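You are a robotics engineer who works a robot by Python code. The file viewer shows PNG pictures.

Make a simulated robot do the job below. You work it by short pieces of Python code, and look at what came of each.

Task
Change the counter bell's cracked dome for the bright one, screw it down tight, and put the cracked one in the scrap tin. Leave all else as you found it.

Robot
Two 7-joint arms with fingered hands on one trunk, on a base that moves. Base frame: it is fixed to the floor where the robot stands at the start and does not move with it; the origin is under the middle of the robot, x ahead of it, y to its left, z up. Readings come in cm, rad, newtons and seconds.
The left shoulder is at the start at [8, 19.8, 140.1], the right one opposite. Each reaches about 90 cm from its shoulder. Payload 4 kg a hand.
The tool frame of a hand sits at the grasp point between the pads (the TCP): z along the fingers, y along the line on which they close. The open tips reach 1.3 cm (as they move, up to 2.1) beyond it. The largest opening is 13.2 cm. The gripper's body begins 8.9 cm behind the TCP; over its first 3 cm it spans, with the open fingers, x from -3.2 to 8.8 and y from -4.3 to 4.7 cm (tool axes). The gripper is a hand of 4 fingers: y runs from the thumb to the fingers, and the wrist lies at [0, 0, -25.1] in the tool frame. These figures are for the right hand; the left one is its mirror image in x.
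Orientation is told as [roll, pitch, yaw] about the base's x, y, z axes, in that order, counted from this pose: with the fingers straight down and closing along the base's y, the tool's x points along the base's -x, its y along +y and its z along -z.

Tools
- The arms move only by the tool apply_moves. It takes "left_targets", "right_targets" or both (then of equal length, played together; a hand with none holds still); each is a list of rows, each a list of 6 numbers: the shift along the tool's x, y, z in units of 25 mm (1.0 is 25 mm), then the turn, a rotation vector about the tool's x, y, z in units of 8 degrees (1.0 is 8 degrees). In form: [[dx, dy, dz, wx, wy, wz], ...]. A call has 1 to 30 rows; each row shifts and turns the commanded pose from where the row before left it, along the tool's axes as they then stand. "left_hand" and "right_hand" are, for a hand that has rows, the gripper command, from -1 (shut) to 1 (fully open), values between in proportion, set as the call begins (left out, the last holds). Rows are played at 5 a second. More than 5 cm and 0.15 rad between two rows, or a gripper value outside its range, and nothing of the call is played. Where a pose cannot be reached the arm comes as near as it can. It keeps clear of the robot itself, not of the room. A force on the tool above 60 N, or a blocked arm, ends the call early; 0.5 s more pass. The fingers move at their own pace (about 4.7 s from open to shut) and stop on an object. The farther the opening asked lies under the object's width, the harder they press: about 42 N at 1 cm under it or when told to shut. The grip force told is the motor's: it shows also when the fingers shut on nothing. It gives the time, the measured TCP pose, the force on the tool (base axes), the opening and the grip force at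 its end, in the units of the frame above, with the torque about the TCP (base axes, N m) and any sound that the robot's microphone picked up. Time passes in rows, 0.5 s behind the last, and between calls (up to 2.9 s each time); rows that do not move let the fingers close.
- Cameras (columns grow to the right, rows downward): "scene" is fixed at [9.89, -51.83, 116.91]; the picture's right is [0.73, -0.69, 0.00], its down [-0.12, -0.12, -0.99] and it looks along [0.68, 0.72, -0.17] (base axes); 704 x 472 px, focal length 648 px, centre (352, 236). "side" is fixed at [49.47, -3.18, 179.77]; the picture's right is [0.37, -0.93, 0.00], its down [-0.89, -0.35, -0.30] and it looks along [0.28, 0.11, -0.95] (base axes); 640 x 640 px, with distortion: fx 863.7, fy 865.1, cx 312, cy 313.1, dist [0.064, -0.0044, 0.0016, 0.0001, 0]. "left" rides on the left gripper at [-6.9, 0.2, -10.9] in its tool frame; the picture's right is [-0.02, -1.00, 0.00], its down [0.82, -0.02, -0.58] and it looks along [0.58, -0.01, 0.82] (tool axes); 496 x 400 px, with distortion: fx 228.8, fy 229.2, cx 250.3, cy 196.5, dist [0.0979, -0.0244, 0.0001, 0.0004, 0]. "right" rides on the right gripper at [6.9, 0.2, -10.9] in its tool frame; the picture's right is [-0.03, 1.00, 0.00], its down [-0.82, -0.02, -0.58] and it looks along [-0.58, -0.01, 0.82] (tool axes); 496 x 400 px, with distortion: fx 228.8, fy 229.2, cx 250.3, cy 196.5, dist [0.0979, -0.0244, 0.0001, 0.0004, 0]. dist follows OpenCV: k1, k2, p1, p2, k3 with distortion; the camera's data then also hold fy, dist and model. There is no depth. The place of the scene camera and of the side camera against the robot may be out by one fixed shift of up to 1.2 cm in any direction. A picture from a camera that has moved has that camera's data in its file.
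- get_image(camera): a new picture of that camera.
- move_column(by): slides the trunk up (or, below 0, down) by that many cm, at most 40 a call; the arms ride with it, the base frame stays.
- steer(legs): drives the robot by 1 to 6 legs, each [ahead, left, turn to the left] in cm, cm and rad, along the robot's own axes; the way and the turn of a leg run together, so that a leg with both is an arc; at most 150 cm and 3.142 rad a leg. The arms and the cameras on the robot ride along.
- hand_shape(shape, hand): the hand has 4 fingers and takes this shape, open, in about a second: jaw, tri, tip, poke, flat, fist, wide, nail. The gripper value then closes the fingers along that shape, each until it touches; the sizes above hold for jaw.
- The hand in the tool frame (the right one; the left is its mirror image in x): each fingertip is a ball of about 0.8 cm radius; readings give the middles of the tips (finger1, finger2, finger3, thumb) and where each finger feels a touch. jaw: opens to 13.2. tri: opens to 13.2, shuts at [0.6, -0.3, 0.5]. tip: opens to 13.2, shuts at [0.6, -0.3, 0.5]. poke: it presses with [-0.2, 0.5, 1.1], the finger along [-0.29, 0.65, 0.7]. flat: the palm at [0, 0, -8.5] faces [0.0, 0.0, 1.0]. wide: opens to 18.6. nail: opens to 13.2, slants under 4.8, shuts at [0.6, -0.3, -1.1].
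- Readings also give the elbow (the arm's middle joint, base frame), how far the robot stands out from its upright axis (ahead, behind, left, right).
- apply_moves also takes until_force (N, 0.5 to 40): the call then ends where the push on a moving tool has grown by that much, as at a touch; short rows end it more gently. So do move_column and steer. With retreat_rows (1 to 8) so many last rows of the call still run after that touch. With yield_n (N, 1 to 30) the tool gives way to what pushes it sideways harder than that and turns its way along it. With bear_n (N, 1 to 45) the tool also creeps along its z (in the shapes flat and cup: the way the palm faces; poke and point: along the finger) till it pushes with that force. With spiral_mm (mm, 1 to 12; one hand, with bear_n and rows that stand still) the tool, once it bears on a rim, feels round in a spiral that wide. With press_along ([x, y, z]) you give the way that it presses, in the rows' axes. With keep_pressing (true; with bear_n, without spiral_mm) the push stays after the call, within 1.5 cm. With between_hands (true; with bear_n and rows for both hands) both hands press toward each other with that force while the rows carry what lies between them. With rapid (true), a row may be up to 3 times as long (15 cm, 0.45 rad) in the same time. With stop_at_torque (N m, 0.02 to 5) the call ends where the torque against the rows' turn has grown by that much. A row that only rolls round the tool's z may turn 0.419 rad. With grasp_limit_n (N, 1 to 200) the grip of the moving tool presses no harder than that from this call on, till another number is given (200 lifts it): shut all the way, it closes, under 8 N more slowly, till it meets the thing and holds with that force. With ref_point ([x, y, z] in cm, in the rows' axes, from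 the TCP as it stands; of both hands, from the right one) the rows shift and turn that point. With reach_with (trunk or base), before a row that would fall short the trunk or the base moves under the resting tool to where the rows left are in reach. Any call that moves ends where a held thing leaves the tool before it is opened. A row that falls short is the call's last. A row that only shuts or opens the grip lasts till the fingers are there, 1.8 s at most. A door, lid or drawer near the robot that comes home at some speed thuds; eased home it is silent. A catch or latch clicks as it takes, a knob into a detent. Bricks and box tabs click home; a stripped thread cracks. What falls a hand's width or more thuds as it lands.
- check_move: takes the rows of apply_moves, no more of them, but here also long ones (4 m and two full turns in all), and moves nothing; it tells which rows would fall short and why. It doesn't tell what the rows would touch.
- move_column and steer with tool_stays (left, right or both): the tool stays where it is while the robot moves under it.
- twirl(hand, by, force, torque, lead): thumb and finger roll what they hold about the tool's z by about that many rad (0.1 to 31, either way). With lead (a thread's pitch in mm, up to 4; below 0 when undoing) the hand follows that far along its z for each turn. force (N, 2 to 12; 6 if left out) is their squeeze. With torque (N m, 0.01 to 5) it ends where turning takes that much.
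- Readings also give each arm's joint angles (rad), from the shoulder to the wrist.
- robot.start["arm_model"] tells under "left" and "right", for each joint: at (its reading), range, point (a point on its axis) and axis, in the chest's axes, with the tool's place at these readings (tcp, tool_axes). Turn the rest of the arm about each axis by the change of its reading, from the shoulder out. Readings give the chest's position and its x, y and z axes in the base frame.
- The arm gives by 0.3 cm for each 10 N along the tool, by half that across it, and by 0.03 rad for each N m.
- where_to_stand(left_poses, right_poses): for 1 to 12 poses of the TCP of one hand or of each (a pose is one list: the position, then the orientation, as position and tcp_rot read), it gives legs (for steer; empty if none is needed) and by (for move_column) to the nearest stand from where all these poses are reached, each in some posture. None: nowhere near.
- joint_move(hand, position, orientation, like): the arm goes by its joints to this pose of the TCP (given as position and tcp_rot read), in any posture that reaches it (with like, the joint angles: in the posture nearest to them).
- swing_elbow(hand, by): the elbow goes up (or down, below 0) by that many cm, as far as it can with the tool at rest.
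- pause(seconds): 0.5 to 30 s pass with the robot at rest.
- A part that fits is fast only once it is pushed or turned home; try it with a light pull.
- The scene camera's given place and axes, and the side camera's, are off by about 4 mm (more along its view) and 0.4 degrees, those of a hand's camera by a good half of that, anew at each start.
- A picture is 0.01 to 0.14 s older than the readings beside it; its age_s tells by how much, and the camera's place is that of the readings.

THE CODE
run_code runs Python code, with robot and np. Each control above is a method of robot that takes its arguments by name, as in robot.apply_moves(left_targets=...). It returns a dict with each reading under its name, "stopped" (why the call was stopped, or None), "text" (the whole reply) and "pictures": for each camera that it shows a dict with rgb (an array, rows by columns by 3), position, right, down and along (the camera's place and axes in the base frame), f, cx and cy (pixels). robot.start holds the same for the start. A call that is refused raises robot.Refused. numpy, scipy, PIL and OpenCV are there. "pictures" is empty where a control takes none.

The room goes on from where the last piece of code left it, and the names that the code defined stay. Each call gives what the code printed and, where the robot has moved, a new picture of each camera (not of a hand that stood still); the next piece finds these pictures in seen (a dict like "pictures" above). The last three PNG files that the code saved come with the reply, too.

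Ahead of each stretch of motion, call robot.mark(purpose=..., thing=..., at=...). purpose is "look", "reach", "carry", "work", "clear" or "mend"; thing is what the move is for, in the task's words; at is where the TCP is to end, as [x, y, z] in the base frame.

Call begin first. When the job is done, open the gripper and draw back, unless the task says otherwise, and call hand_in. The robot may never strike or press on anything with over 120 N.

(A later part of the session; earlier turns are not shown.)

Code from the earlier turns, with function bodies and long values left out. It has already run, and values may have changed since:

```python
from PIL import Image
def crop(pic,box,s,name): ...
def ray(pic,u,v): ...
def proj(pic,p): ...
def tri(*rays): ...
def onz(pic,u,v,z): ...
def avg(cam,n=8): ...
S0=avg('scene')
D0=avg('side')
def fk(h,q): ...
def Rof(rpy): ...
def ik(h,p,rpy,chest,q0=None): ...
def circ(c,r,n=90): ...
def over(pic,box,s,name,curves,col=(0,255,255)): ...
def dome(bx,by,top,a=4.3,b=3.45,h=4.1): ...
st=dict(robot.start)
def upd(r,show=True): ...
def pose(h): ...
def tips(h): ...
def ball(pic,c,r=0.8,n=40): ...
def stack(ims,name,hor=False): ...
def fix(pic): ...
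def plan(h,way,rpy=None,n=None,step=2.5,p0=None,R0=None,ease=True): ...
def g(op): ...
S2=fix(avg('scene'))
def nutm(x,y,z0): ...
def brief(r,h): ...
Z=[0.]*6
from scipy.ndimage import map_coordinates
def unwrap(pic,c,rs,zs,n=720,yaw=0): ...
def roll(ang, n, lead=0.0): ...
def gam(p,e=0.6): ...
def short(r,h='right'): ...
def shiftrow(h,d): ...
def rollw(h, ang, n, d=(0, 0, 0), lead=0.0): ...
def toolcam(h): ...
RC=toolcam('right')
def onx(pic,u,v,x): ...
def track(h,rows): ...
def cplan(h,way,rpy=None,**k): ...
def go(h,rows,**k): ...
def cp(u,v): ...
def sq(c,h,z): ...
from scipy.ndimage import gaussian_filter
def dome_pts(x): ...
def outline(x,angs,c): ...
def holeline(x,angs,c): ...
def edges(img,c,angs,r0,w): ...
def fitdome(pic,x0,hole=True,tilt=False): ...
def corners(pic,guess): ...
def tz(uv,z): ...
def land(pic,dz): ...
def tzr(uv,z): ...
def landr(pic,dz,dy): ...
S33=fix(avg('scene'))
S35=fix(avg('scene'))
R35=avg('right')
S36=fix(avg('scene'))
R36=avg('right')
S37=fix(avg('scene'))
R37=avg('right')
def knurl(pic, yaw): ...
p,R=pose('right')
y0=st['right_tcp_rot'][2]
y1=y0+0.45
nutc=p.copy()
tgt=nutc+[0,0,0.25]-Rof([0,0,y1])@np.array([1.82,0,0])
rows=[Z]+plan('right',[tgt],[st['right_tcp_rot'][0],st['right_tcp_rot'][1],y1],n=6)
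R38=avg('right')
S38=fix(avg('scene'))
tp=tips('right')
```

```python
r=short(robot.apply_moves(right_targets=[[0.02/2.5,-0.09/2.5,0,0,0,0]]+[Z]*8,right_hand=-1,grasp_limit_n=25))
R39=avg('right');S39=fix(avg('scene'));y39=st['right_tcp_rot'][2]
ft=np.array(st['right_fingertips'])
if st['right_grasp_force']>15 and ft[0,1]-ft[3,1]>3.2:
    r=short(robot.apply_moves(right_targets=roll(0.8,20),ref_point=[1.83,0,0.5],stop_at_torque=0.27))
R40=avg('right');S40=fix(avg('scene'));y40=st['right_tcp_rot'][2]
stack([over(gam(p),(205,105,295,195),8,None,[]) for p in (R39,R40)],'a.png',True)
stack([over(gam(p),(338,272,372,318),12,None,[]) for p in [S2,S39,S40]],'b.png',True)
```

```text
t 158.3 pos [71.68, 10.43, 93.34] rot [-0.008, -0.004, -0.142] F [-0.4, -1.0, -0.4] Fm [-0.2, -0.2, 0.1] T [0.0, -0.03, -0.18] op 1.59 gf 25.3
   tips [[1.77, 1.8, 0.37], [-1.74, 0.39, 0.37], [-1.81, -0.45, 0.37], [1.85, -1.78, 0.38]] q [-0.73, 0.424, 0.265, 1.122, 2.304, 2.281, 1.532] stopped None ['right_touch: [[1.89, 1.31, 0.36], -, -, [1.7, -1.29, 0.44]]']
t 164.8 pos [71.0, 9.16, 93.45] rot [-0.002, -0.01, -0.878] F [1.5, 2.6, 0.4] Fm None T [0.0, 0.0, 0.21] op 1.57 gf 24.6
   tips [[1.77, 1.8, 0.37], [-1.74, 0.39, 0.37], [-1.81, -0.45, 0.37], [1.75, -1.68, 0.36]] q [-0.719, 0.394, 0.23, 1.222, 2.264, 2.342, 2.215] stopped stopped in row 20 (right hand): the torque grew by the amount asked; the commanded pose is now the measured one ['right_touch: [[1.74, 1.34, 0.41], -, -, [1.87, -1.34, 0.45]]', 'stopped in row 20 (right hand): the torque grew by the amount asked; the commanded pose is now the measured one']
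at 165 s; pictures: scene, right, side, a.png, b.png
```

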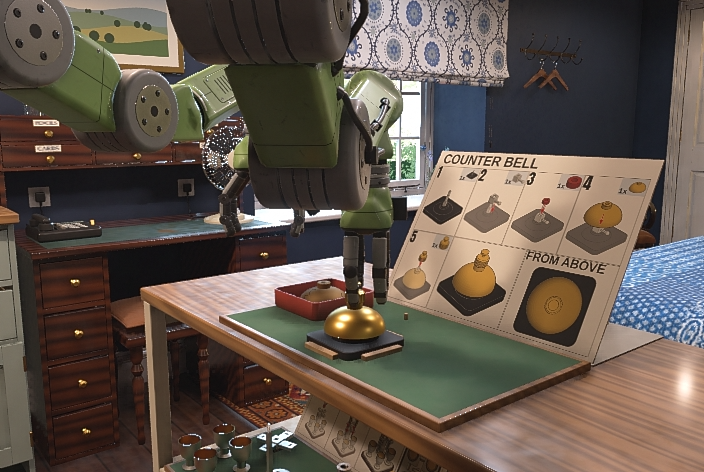

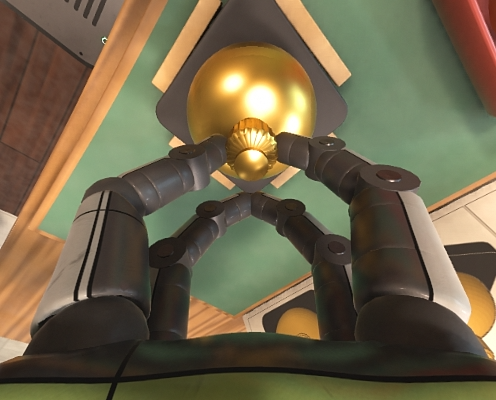

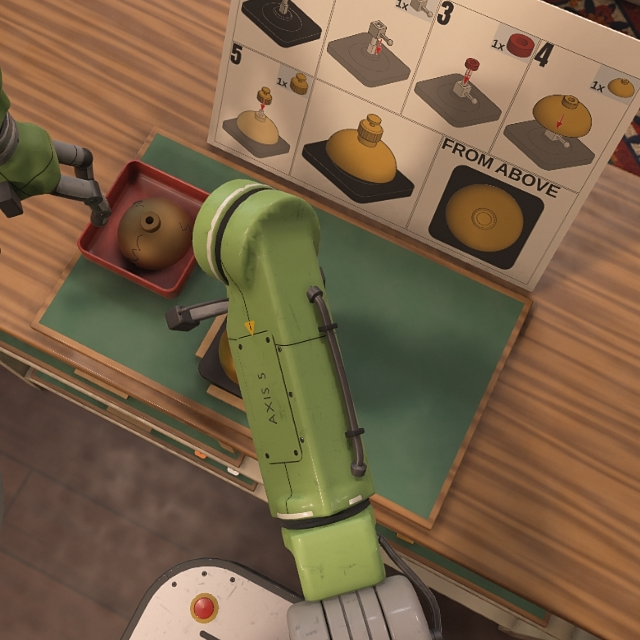

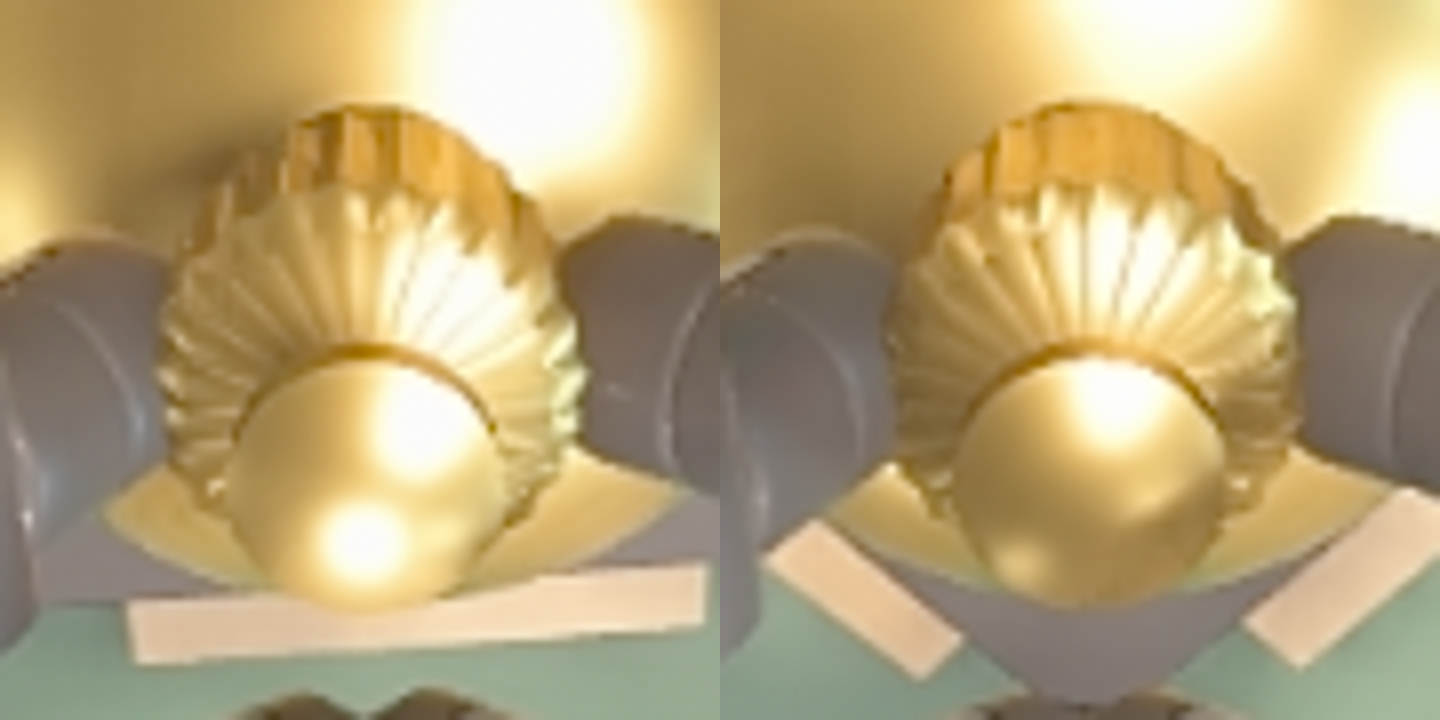

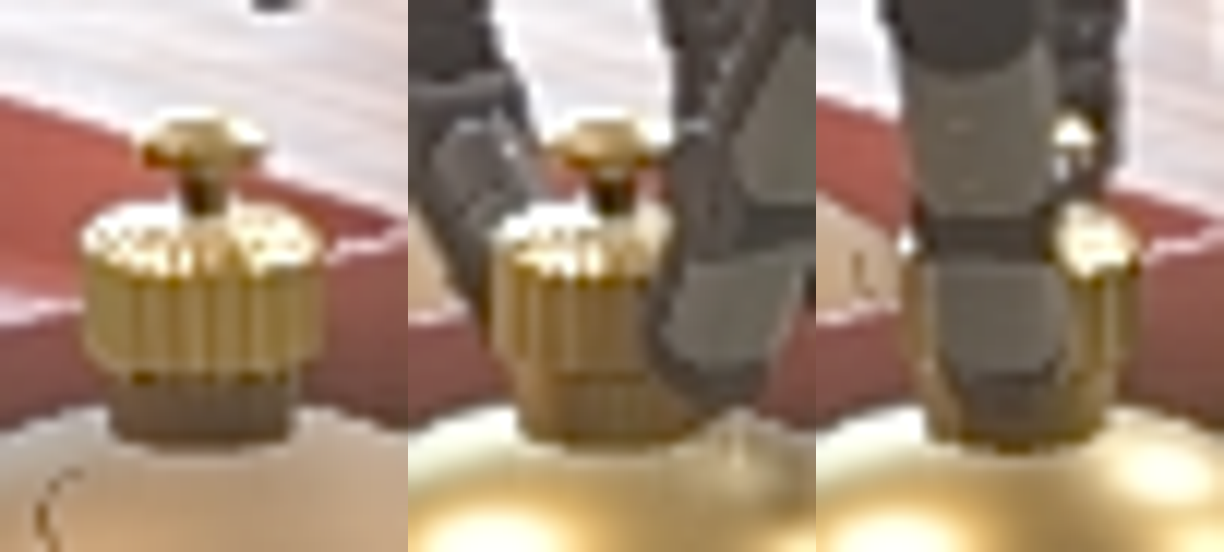

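```python
def kn(pic,uvc,z=-0.15):
    q=dict(RC); c=tzr(uvc,z); t=np.linspace(-2.2,2.2,880); out=[]
    for rr_ in np.linspace(0.6,1.6,50):
        zz=z-0.25*max(0,(1.3-rr_))
        uv=proj(q,np.c_[c[0]+rr_*np.cos(t),c[1]+rr_*np.sin(t),np.full(len(t),zz)])-0.5
        out.append(np.stack([map_coordinates(pic['rgb'][...,k].astype(float),[uv[:,1],uv[:,0]],order=3) for k in range(3)],-1))
    return np.clip(np.array(out),0,255),t
ims=[]
for pic,uvc in ((R38,(180+486/7,95+392/7)),(R39,(205+371/8,105+375/8)),(R40,(205+376/8,105+370/8))):
    u,t=kn(pic,uvc); gry=np.log(u[...,:2].mean(2)+5); hp=gry-gaussian_filter(gry,(0,18))
    ims.append(Image.fromarray(u.astype(np.uint8)).resize((1400,150)))
    ims.append(Image.fromarray(np.clip(128+hp*700,0,255).astype(np.uint8)).convert('RGB').resize((1400,150)))
    s=hp[14:30].mean(0)
    print([(n,round(float(abs((s*np.exp(-1j*n*t)).mean())*1000)),round(float(np.angle((s*np.exp(-1j*n*t)).mean())),2)) for n in range(22,32)])
stack(ims,'a.png')
stack([over(gam(p),(295,300,415,368),9,None,[]) for p in [S2,S40]],'b.png')
```

```text
[(22, 22, 0.73), (23, 23, 0.78), (24, 16, 1.26), (25, 9, 1.15), (26, 7, 1.57), (27, 6, 2.22), (28, 11, -0.18), (29, 15, 0.23), (30, 10, 1.99), (31, 5, -2.85)]
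[(22, 24, 1.42), (23, 18, 1.88), (24, 16, 2.29), (25, 6, 1.88), (26, 6, 3.03), (27, 6, 2.49), (28, 13, 0.63), (29, 6, 1.23), (30, 12, 3.05), (31, 4, -0.22)]
[(22, 23, -2.04), (23, 22, -1.79), (24, 13, -1.21), (25, 8, -0.01), (26, 8, 0.98), (27, 8, 0.36), (28, 15, -0.16), (29, 6, -0.19), (30, 9, 2.91), (31, 4, 2.03)]
at 165 s; pictures: a.png, b.png
```

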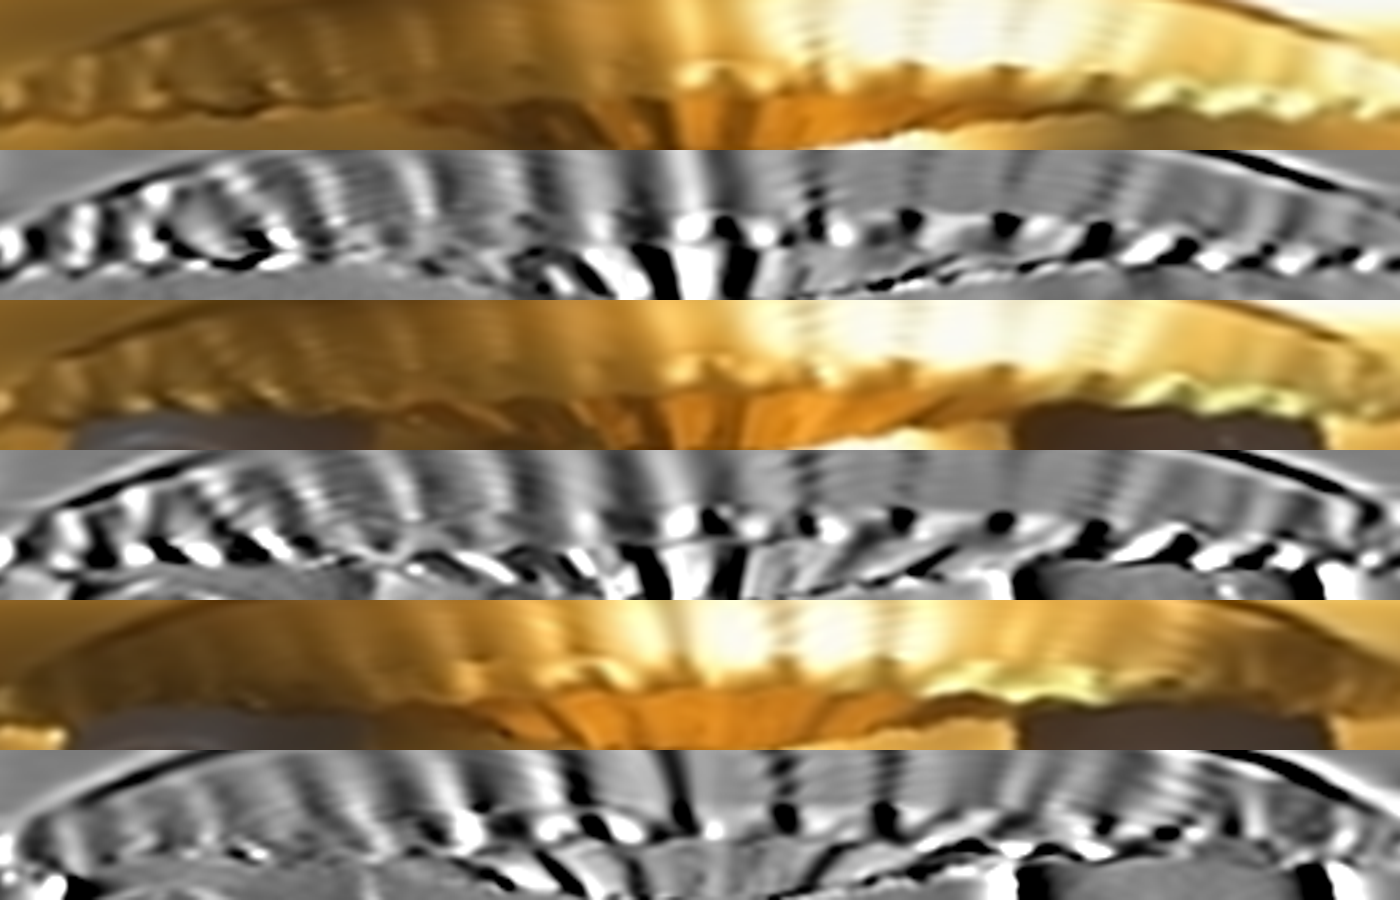

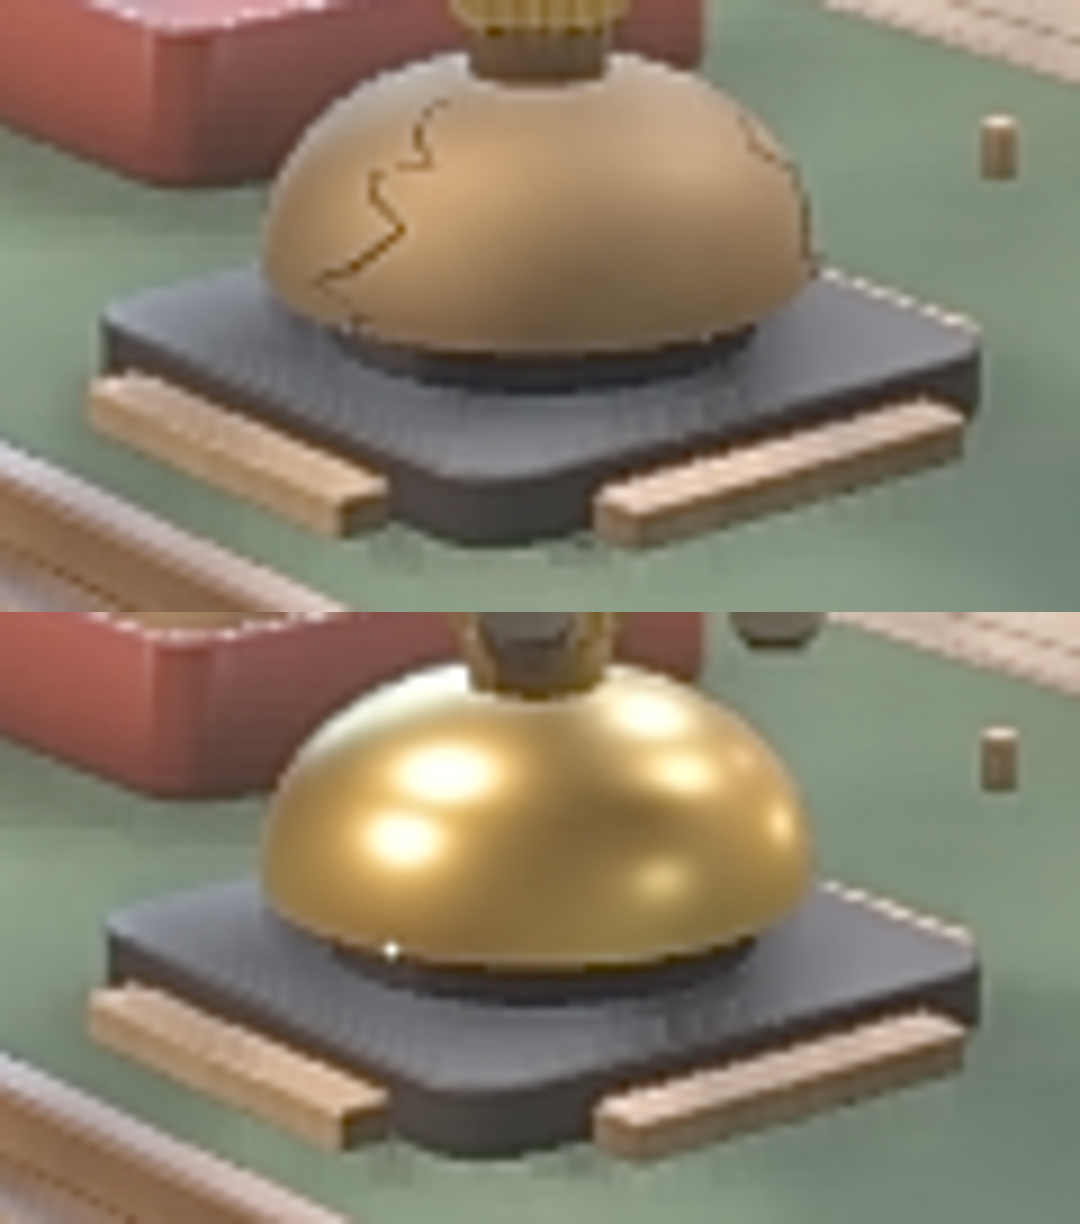

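```python
print(st['text'])
r=robot.get_image(camera='right'); print(r.keys())
r=short(robot.pause(seconds=0.5))
p,R=pose('right'); arm=R@np.array([1.83,0,0.4])/100
print('torque about nut',r['right_wrist_torque'][2]-np.cross(arm,r.get('right_mean force',r['right_ft_force']))[2])
```

```text
time_s: 164.8
left_position: [71.82, 34.02, 99.88]
left_tcp_rot: [-0.003, 0.004, 0.708]
left_ft_force: [-0.1, 0.4, -0.4]
left_wrist_torque: [-0.06, -0.02, 0.0]
left_opening: 8.65
left_grasp_force: 0.1
left_shape: jaw
left_fingertips: [[-1.79, 5.38, 0.55], [1.77, 5.28, 0.56], [1.78, -5.34, 0.61], [-1.85, -5.32, 0.47]]
left_joint angles: [0.461, -0.316, 1.265, 0.974, 2.171, 2.485, -2.215]
left_elbow: [43.64, 23.0, 117.9]
right_position: [71.0, 9.16, 93.45]
right_tcp_rot: [-0.002, -0.01, -0.878]
right_ft_force: [1.5, 2.6, 0.4]
right_wrist_torque: [0.0, 0.0, 0.21]
right_opening: 1.57
right_grasp_force: 24.6
right_shape: tip
right_fingertips: [[1.77, 1.8, 0.37], [-1.74, 0.39, 0.37], [-1.81, -0.45, 0.37], [1.75, -1.68, 0.36]]
right_touch: [[1.74, 1.34, 0.41], -, -, [1.87, -1.34, 0.45]]
right_joint angles: [-0.719, 0.394, 0.23, 1.222, 2.264, 2.342, 2.215]
right_elbow: [46.27, -8.68, 114.18]
right joints allow a turn about the tool's z of: [0.698, -5.411]
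trunk travel left (down, up): [-81.8, 2.2]
robot x, y, heading: [24.56, 0.12, -0.082]
stands out: [51.8, 27.5, 45.5, 29.1]
chest position: [24.95, 0.28, 140.91]
chest axes: [[0.9967, -0.0807, -0.0023], [0.0807, 0.9967, -0.0018], [0.0024, 0.0016, 1.0]]
stopped in row 20 (right hand): the torque grew by the amount asked; the commanded pose is now the measured one
dict_keys(['stopped', 'text', 'taken', 'pictures'])
t 165.3 pos [70.99, 9.16, 93.45] rot [-0.002, -0.01, -0.878] F [-0.3, 2.2, -0.3] Fm [0.63, 1.96, -0.17] T [0.02, -0.03, 0.24] op 1.57 gf 24.8
   tips [[1.77, 1.8, 0.37], [-1.74, 0.39, 0.37], [-1.81, -0.45, 0.37], [1.75, -1.68, 0.36]] q [-0.719, 0.394, 0.23, 1.222, 2.264, 2.34, 2.217] stopped None ['right_touch: [[1.78, 1.23, 0.34], -, -, [1.87, -1.31, 0.35]]']
torque about nut 0.2717175151865603
at 165 s; pictures: scene, side
```

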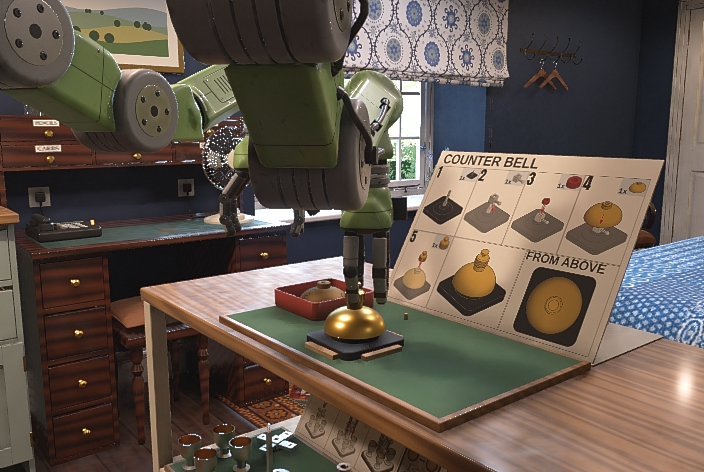

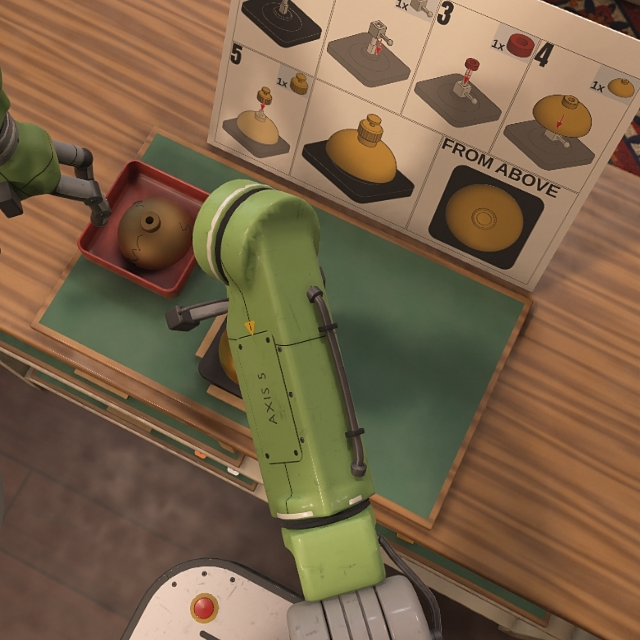

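```python
p,R=pose('right')
rows=[Z,Z]+plan('right',[[p[0],p[1],102],[61,-12,104]],[0,0,-1.2],n=13)
c=robot.check_move(right_targets=rows)['text']; print(c.split('\n')[0]); assert 'every row' in c
robot.mark(purpose='clear',thing="counter bell",at=[61,-12,104])
short(robot.apply_moves(right_targets=rows,right_hand=1))
S41=avg('scene');D41=avg('side')
stack([over(p,(265,268,415,368),5,None,[]) for p in [S0,S41]],'a.png',True)
stack([over(p,(60,140,340,430),2.6,None,[]) for p in [D0,D41]],'b.png',True)
stack([over(gam(p),(335,274,375,316),16,None,[]) for p in [S0,S41]],'c.png',True)
```

```text
every row is in reach
t 171.6 pos [60.79, -12.04, 104.0] rot [-0.006, 0.002, -1.203] F [0.8, -0.1, 0.2] Fm None T [0.04, 0.03, -0.03] op 13.21 gf 0.1
   tips [[1.78, 7.36, 0.45], [-1.8, 7.47, 0.65], [-1.81, -7.32, 0.52], [1.8, -7.43, 0.52]] q [-0.349, -0.731, 1.445, 1.347, 1.831, 2.88, 1.73] stopped None []
at 172 s; pictures: scene, right, side, a.png, b.png, c.png
```

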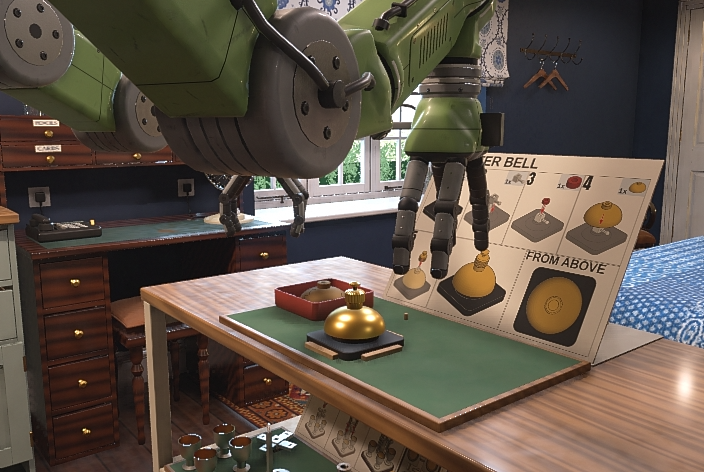

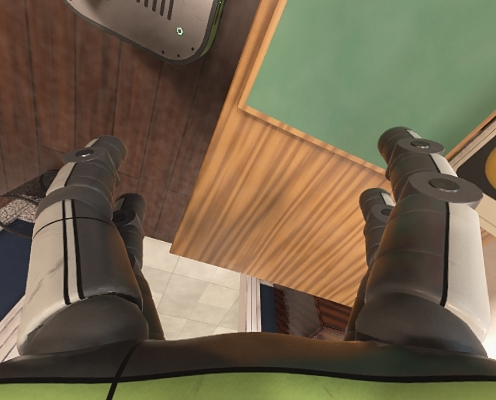

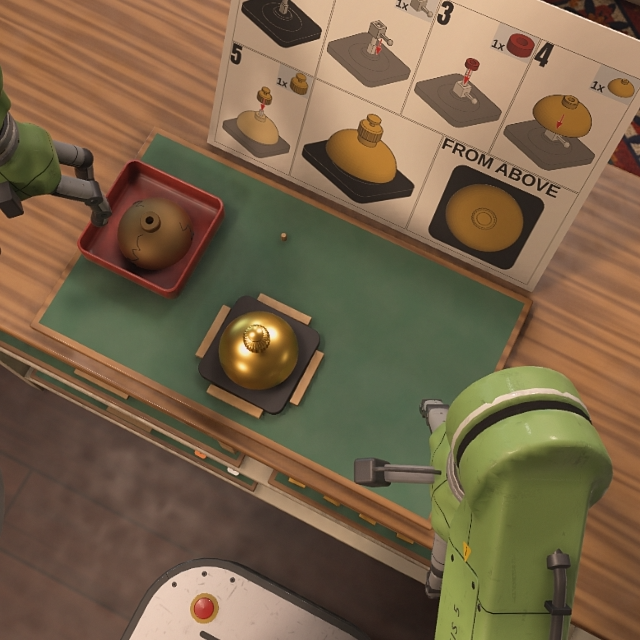

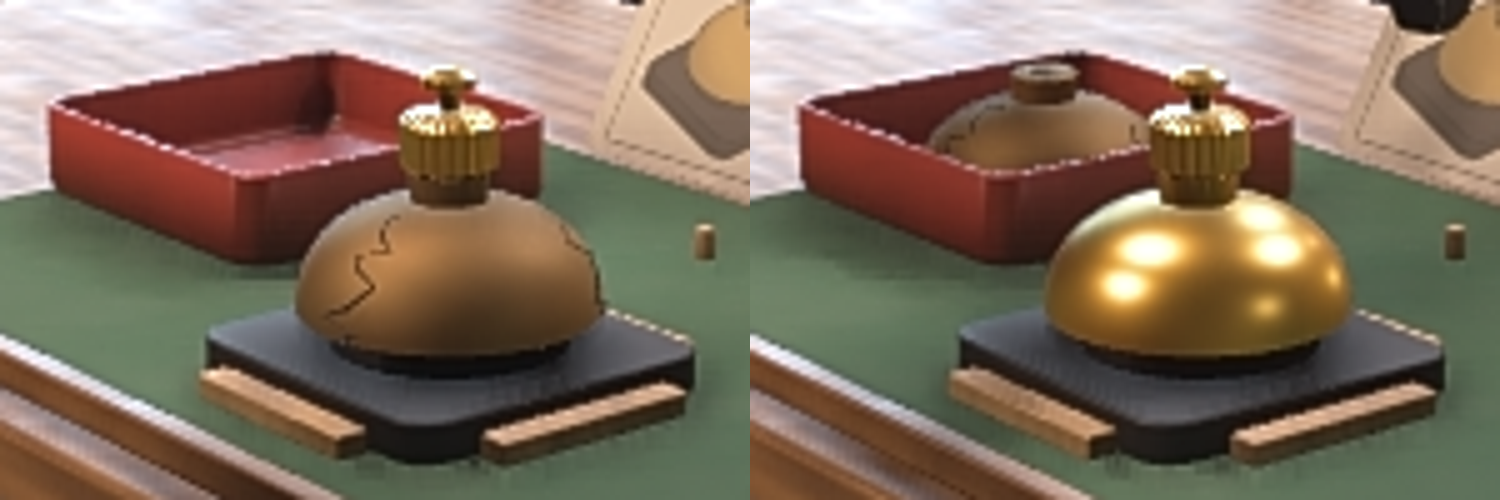

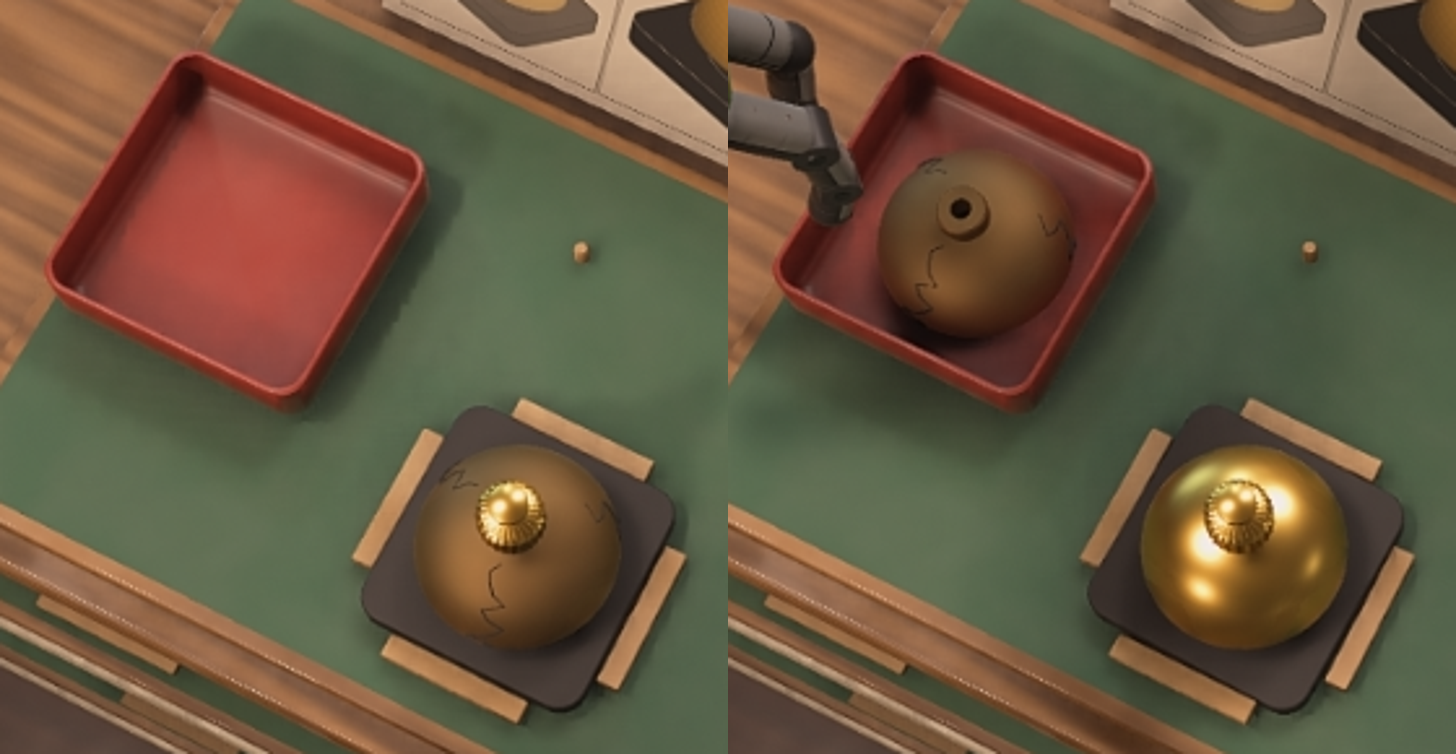

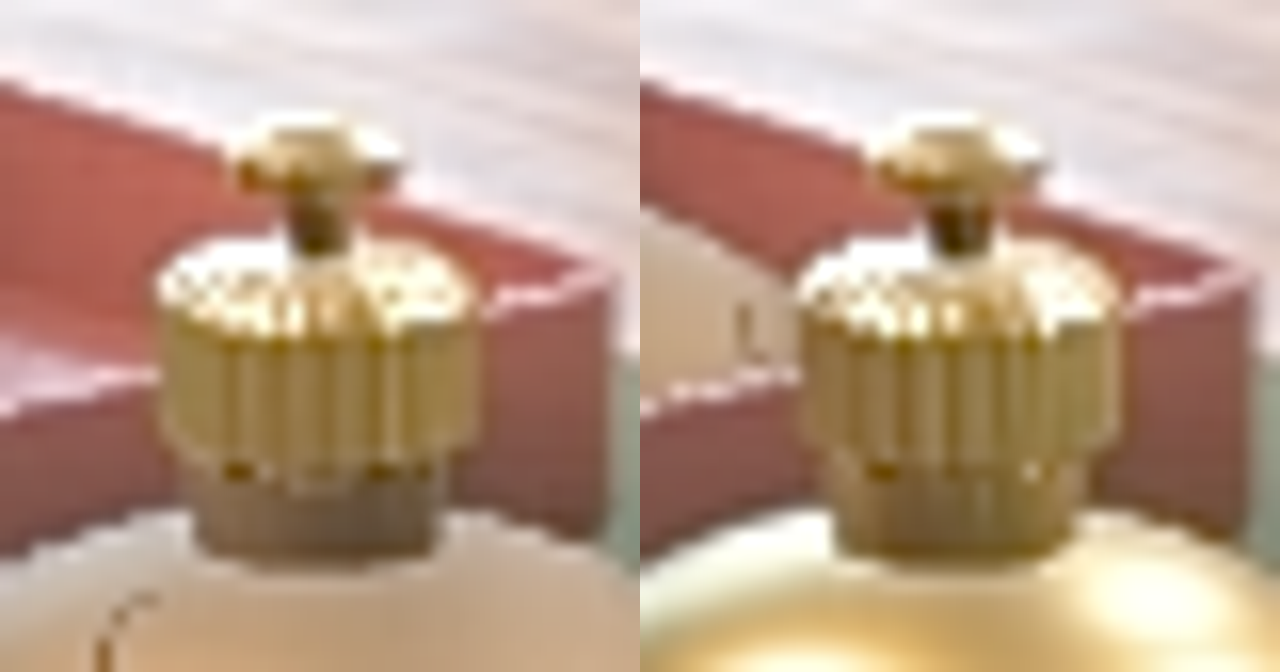

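Request:
hand_in()

```text
Handed in.
```

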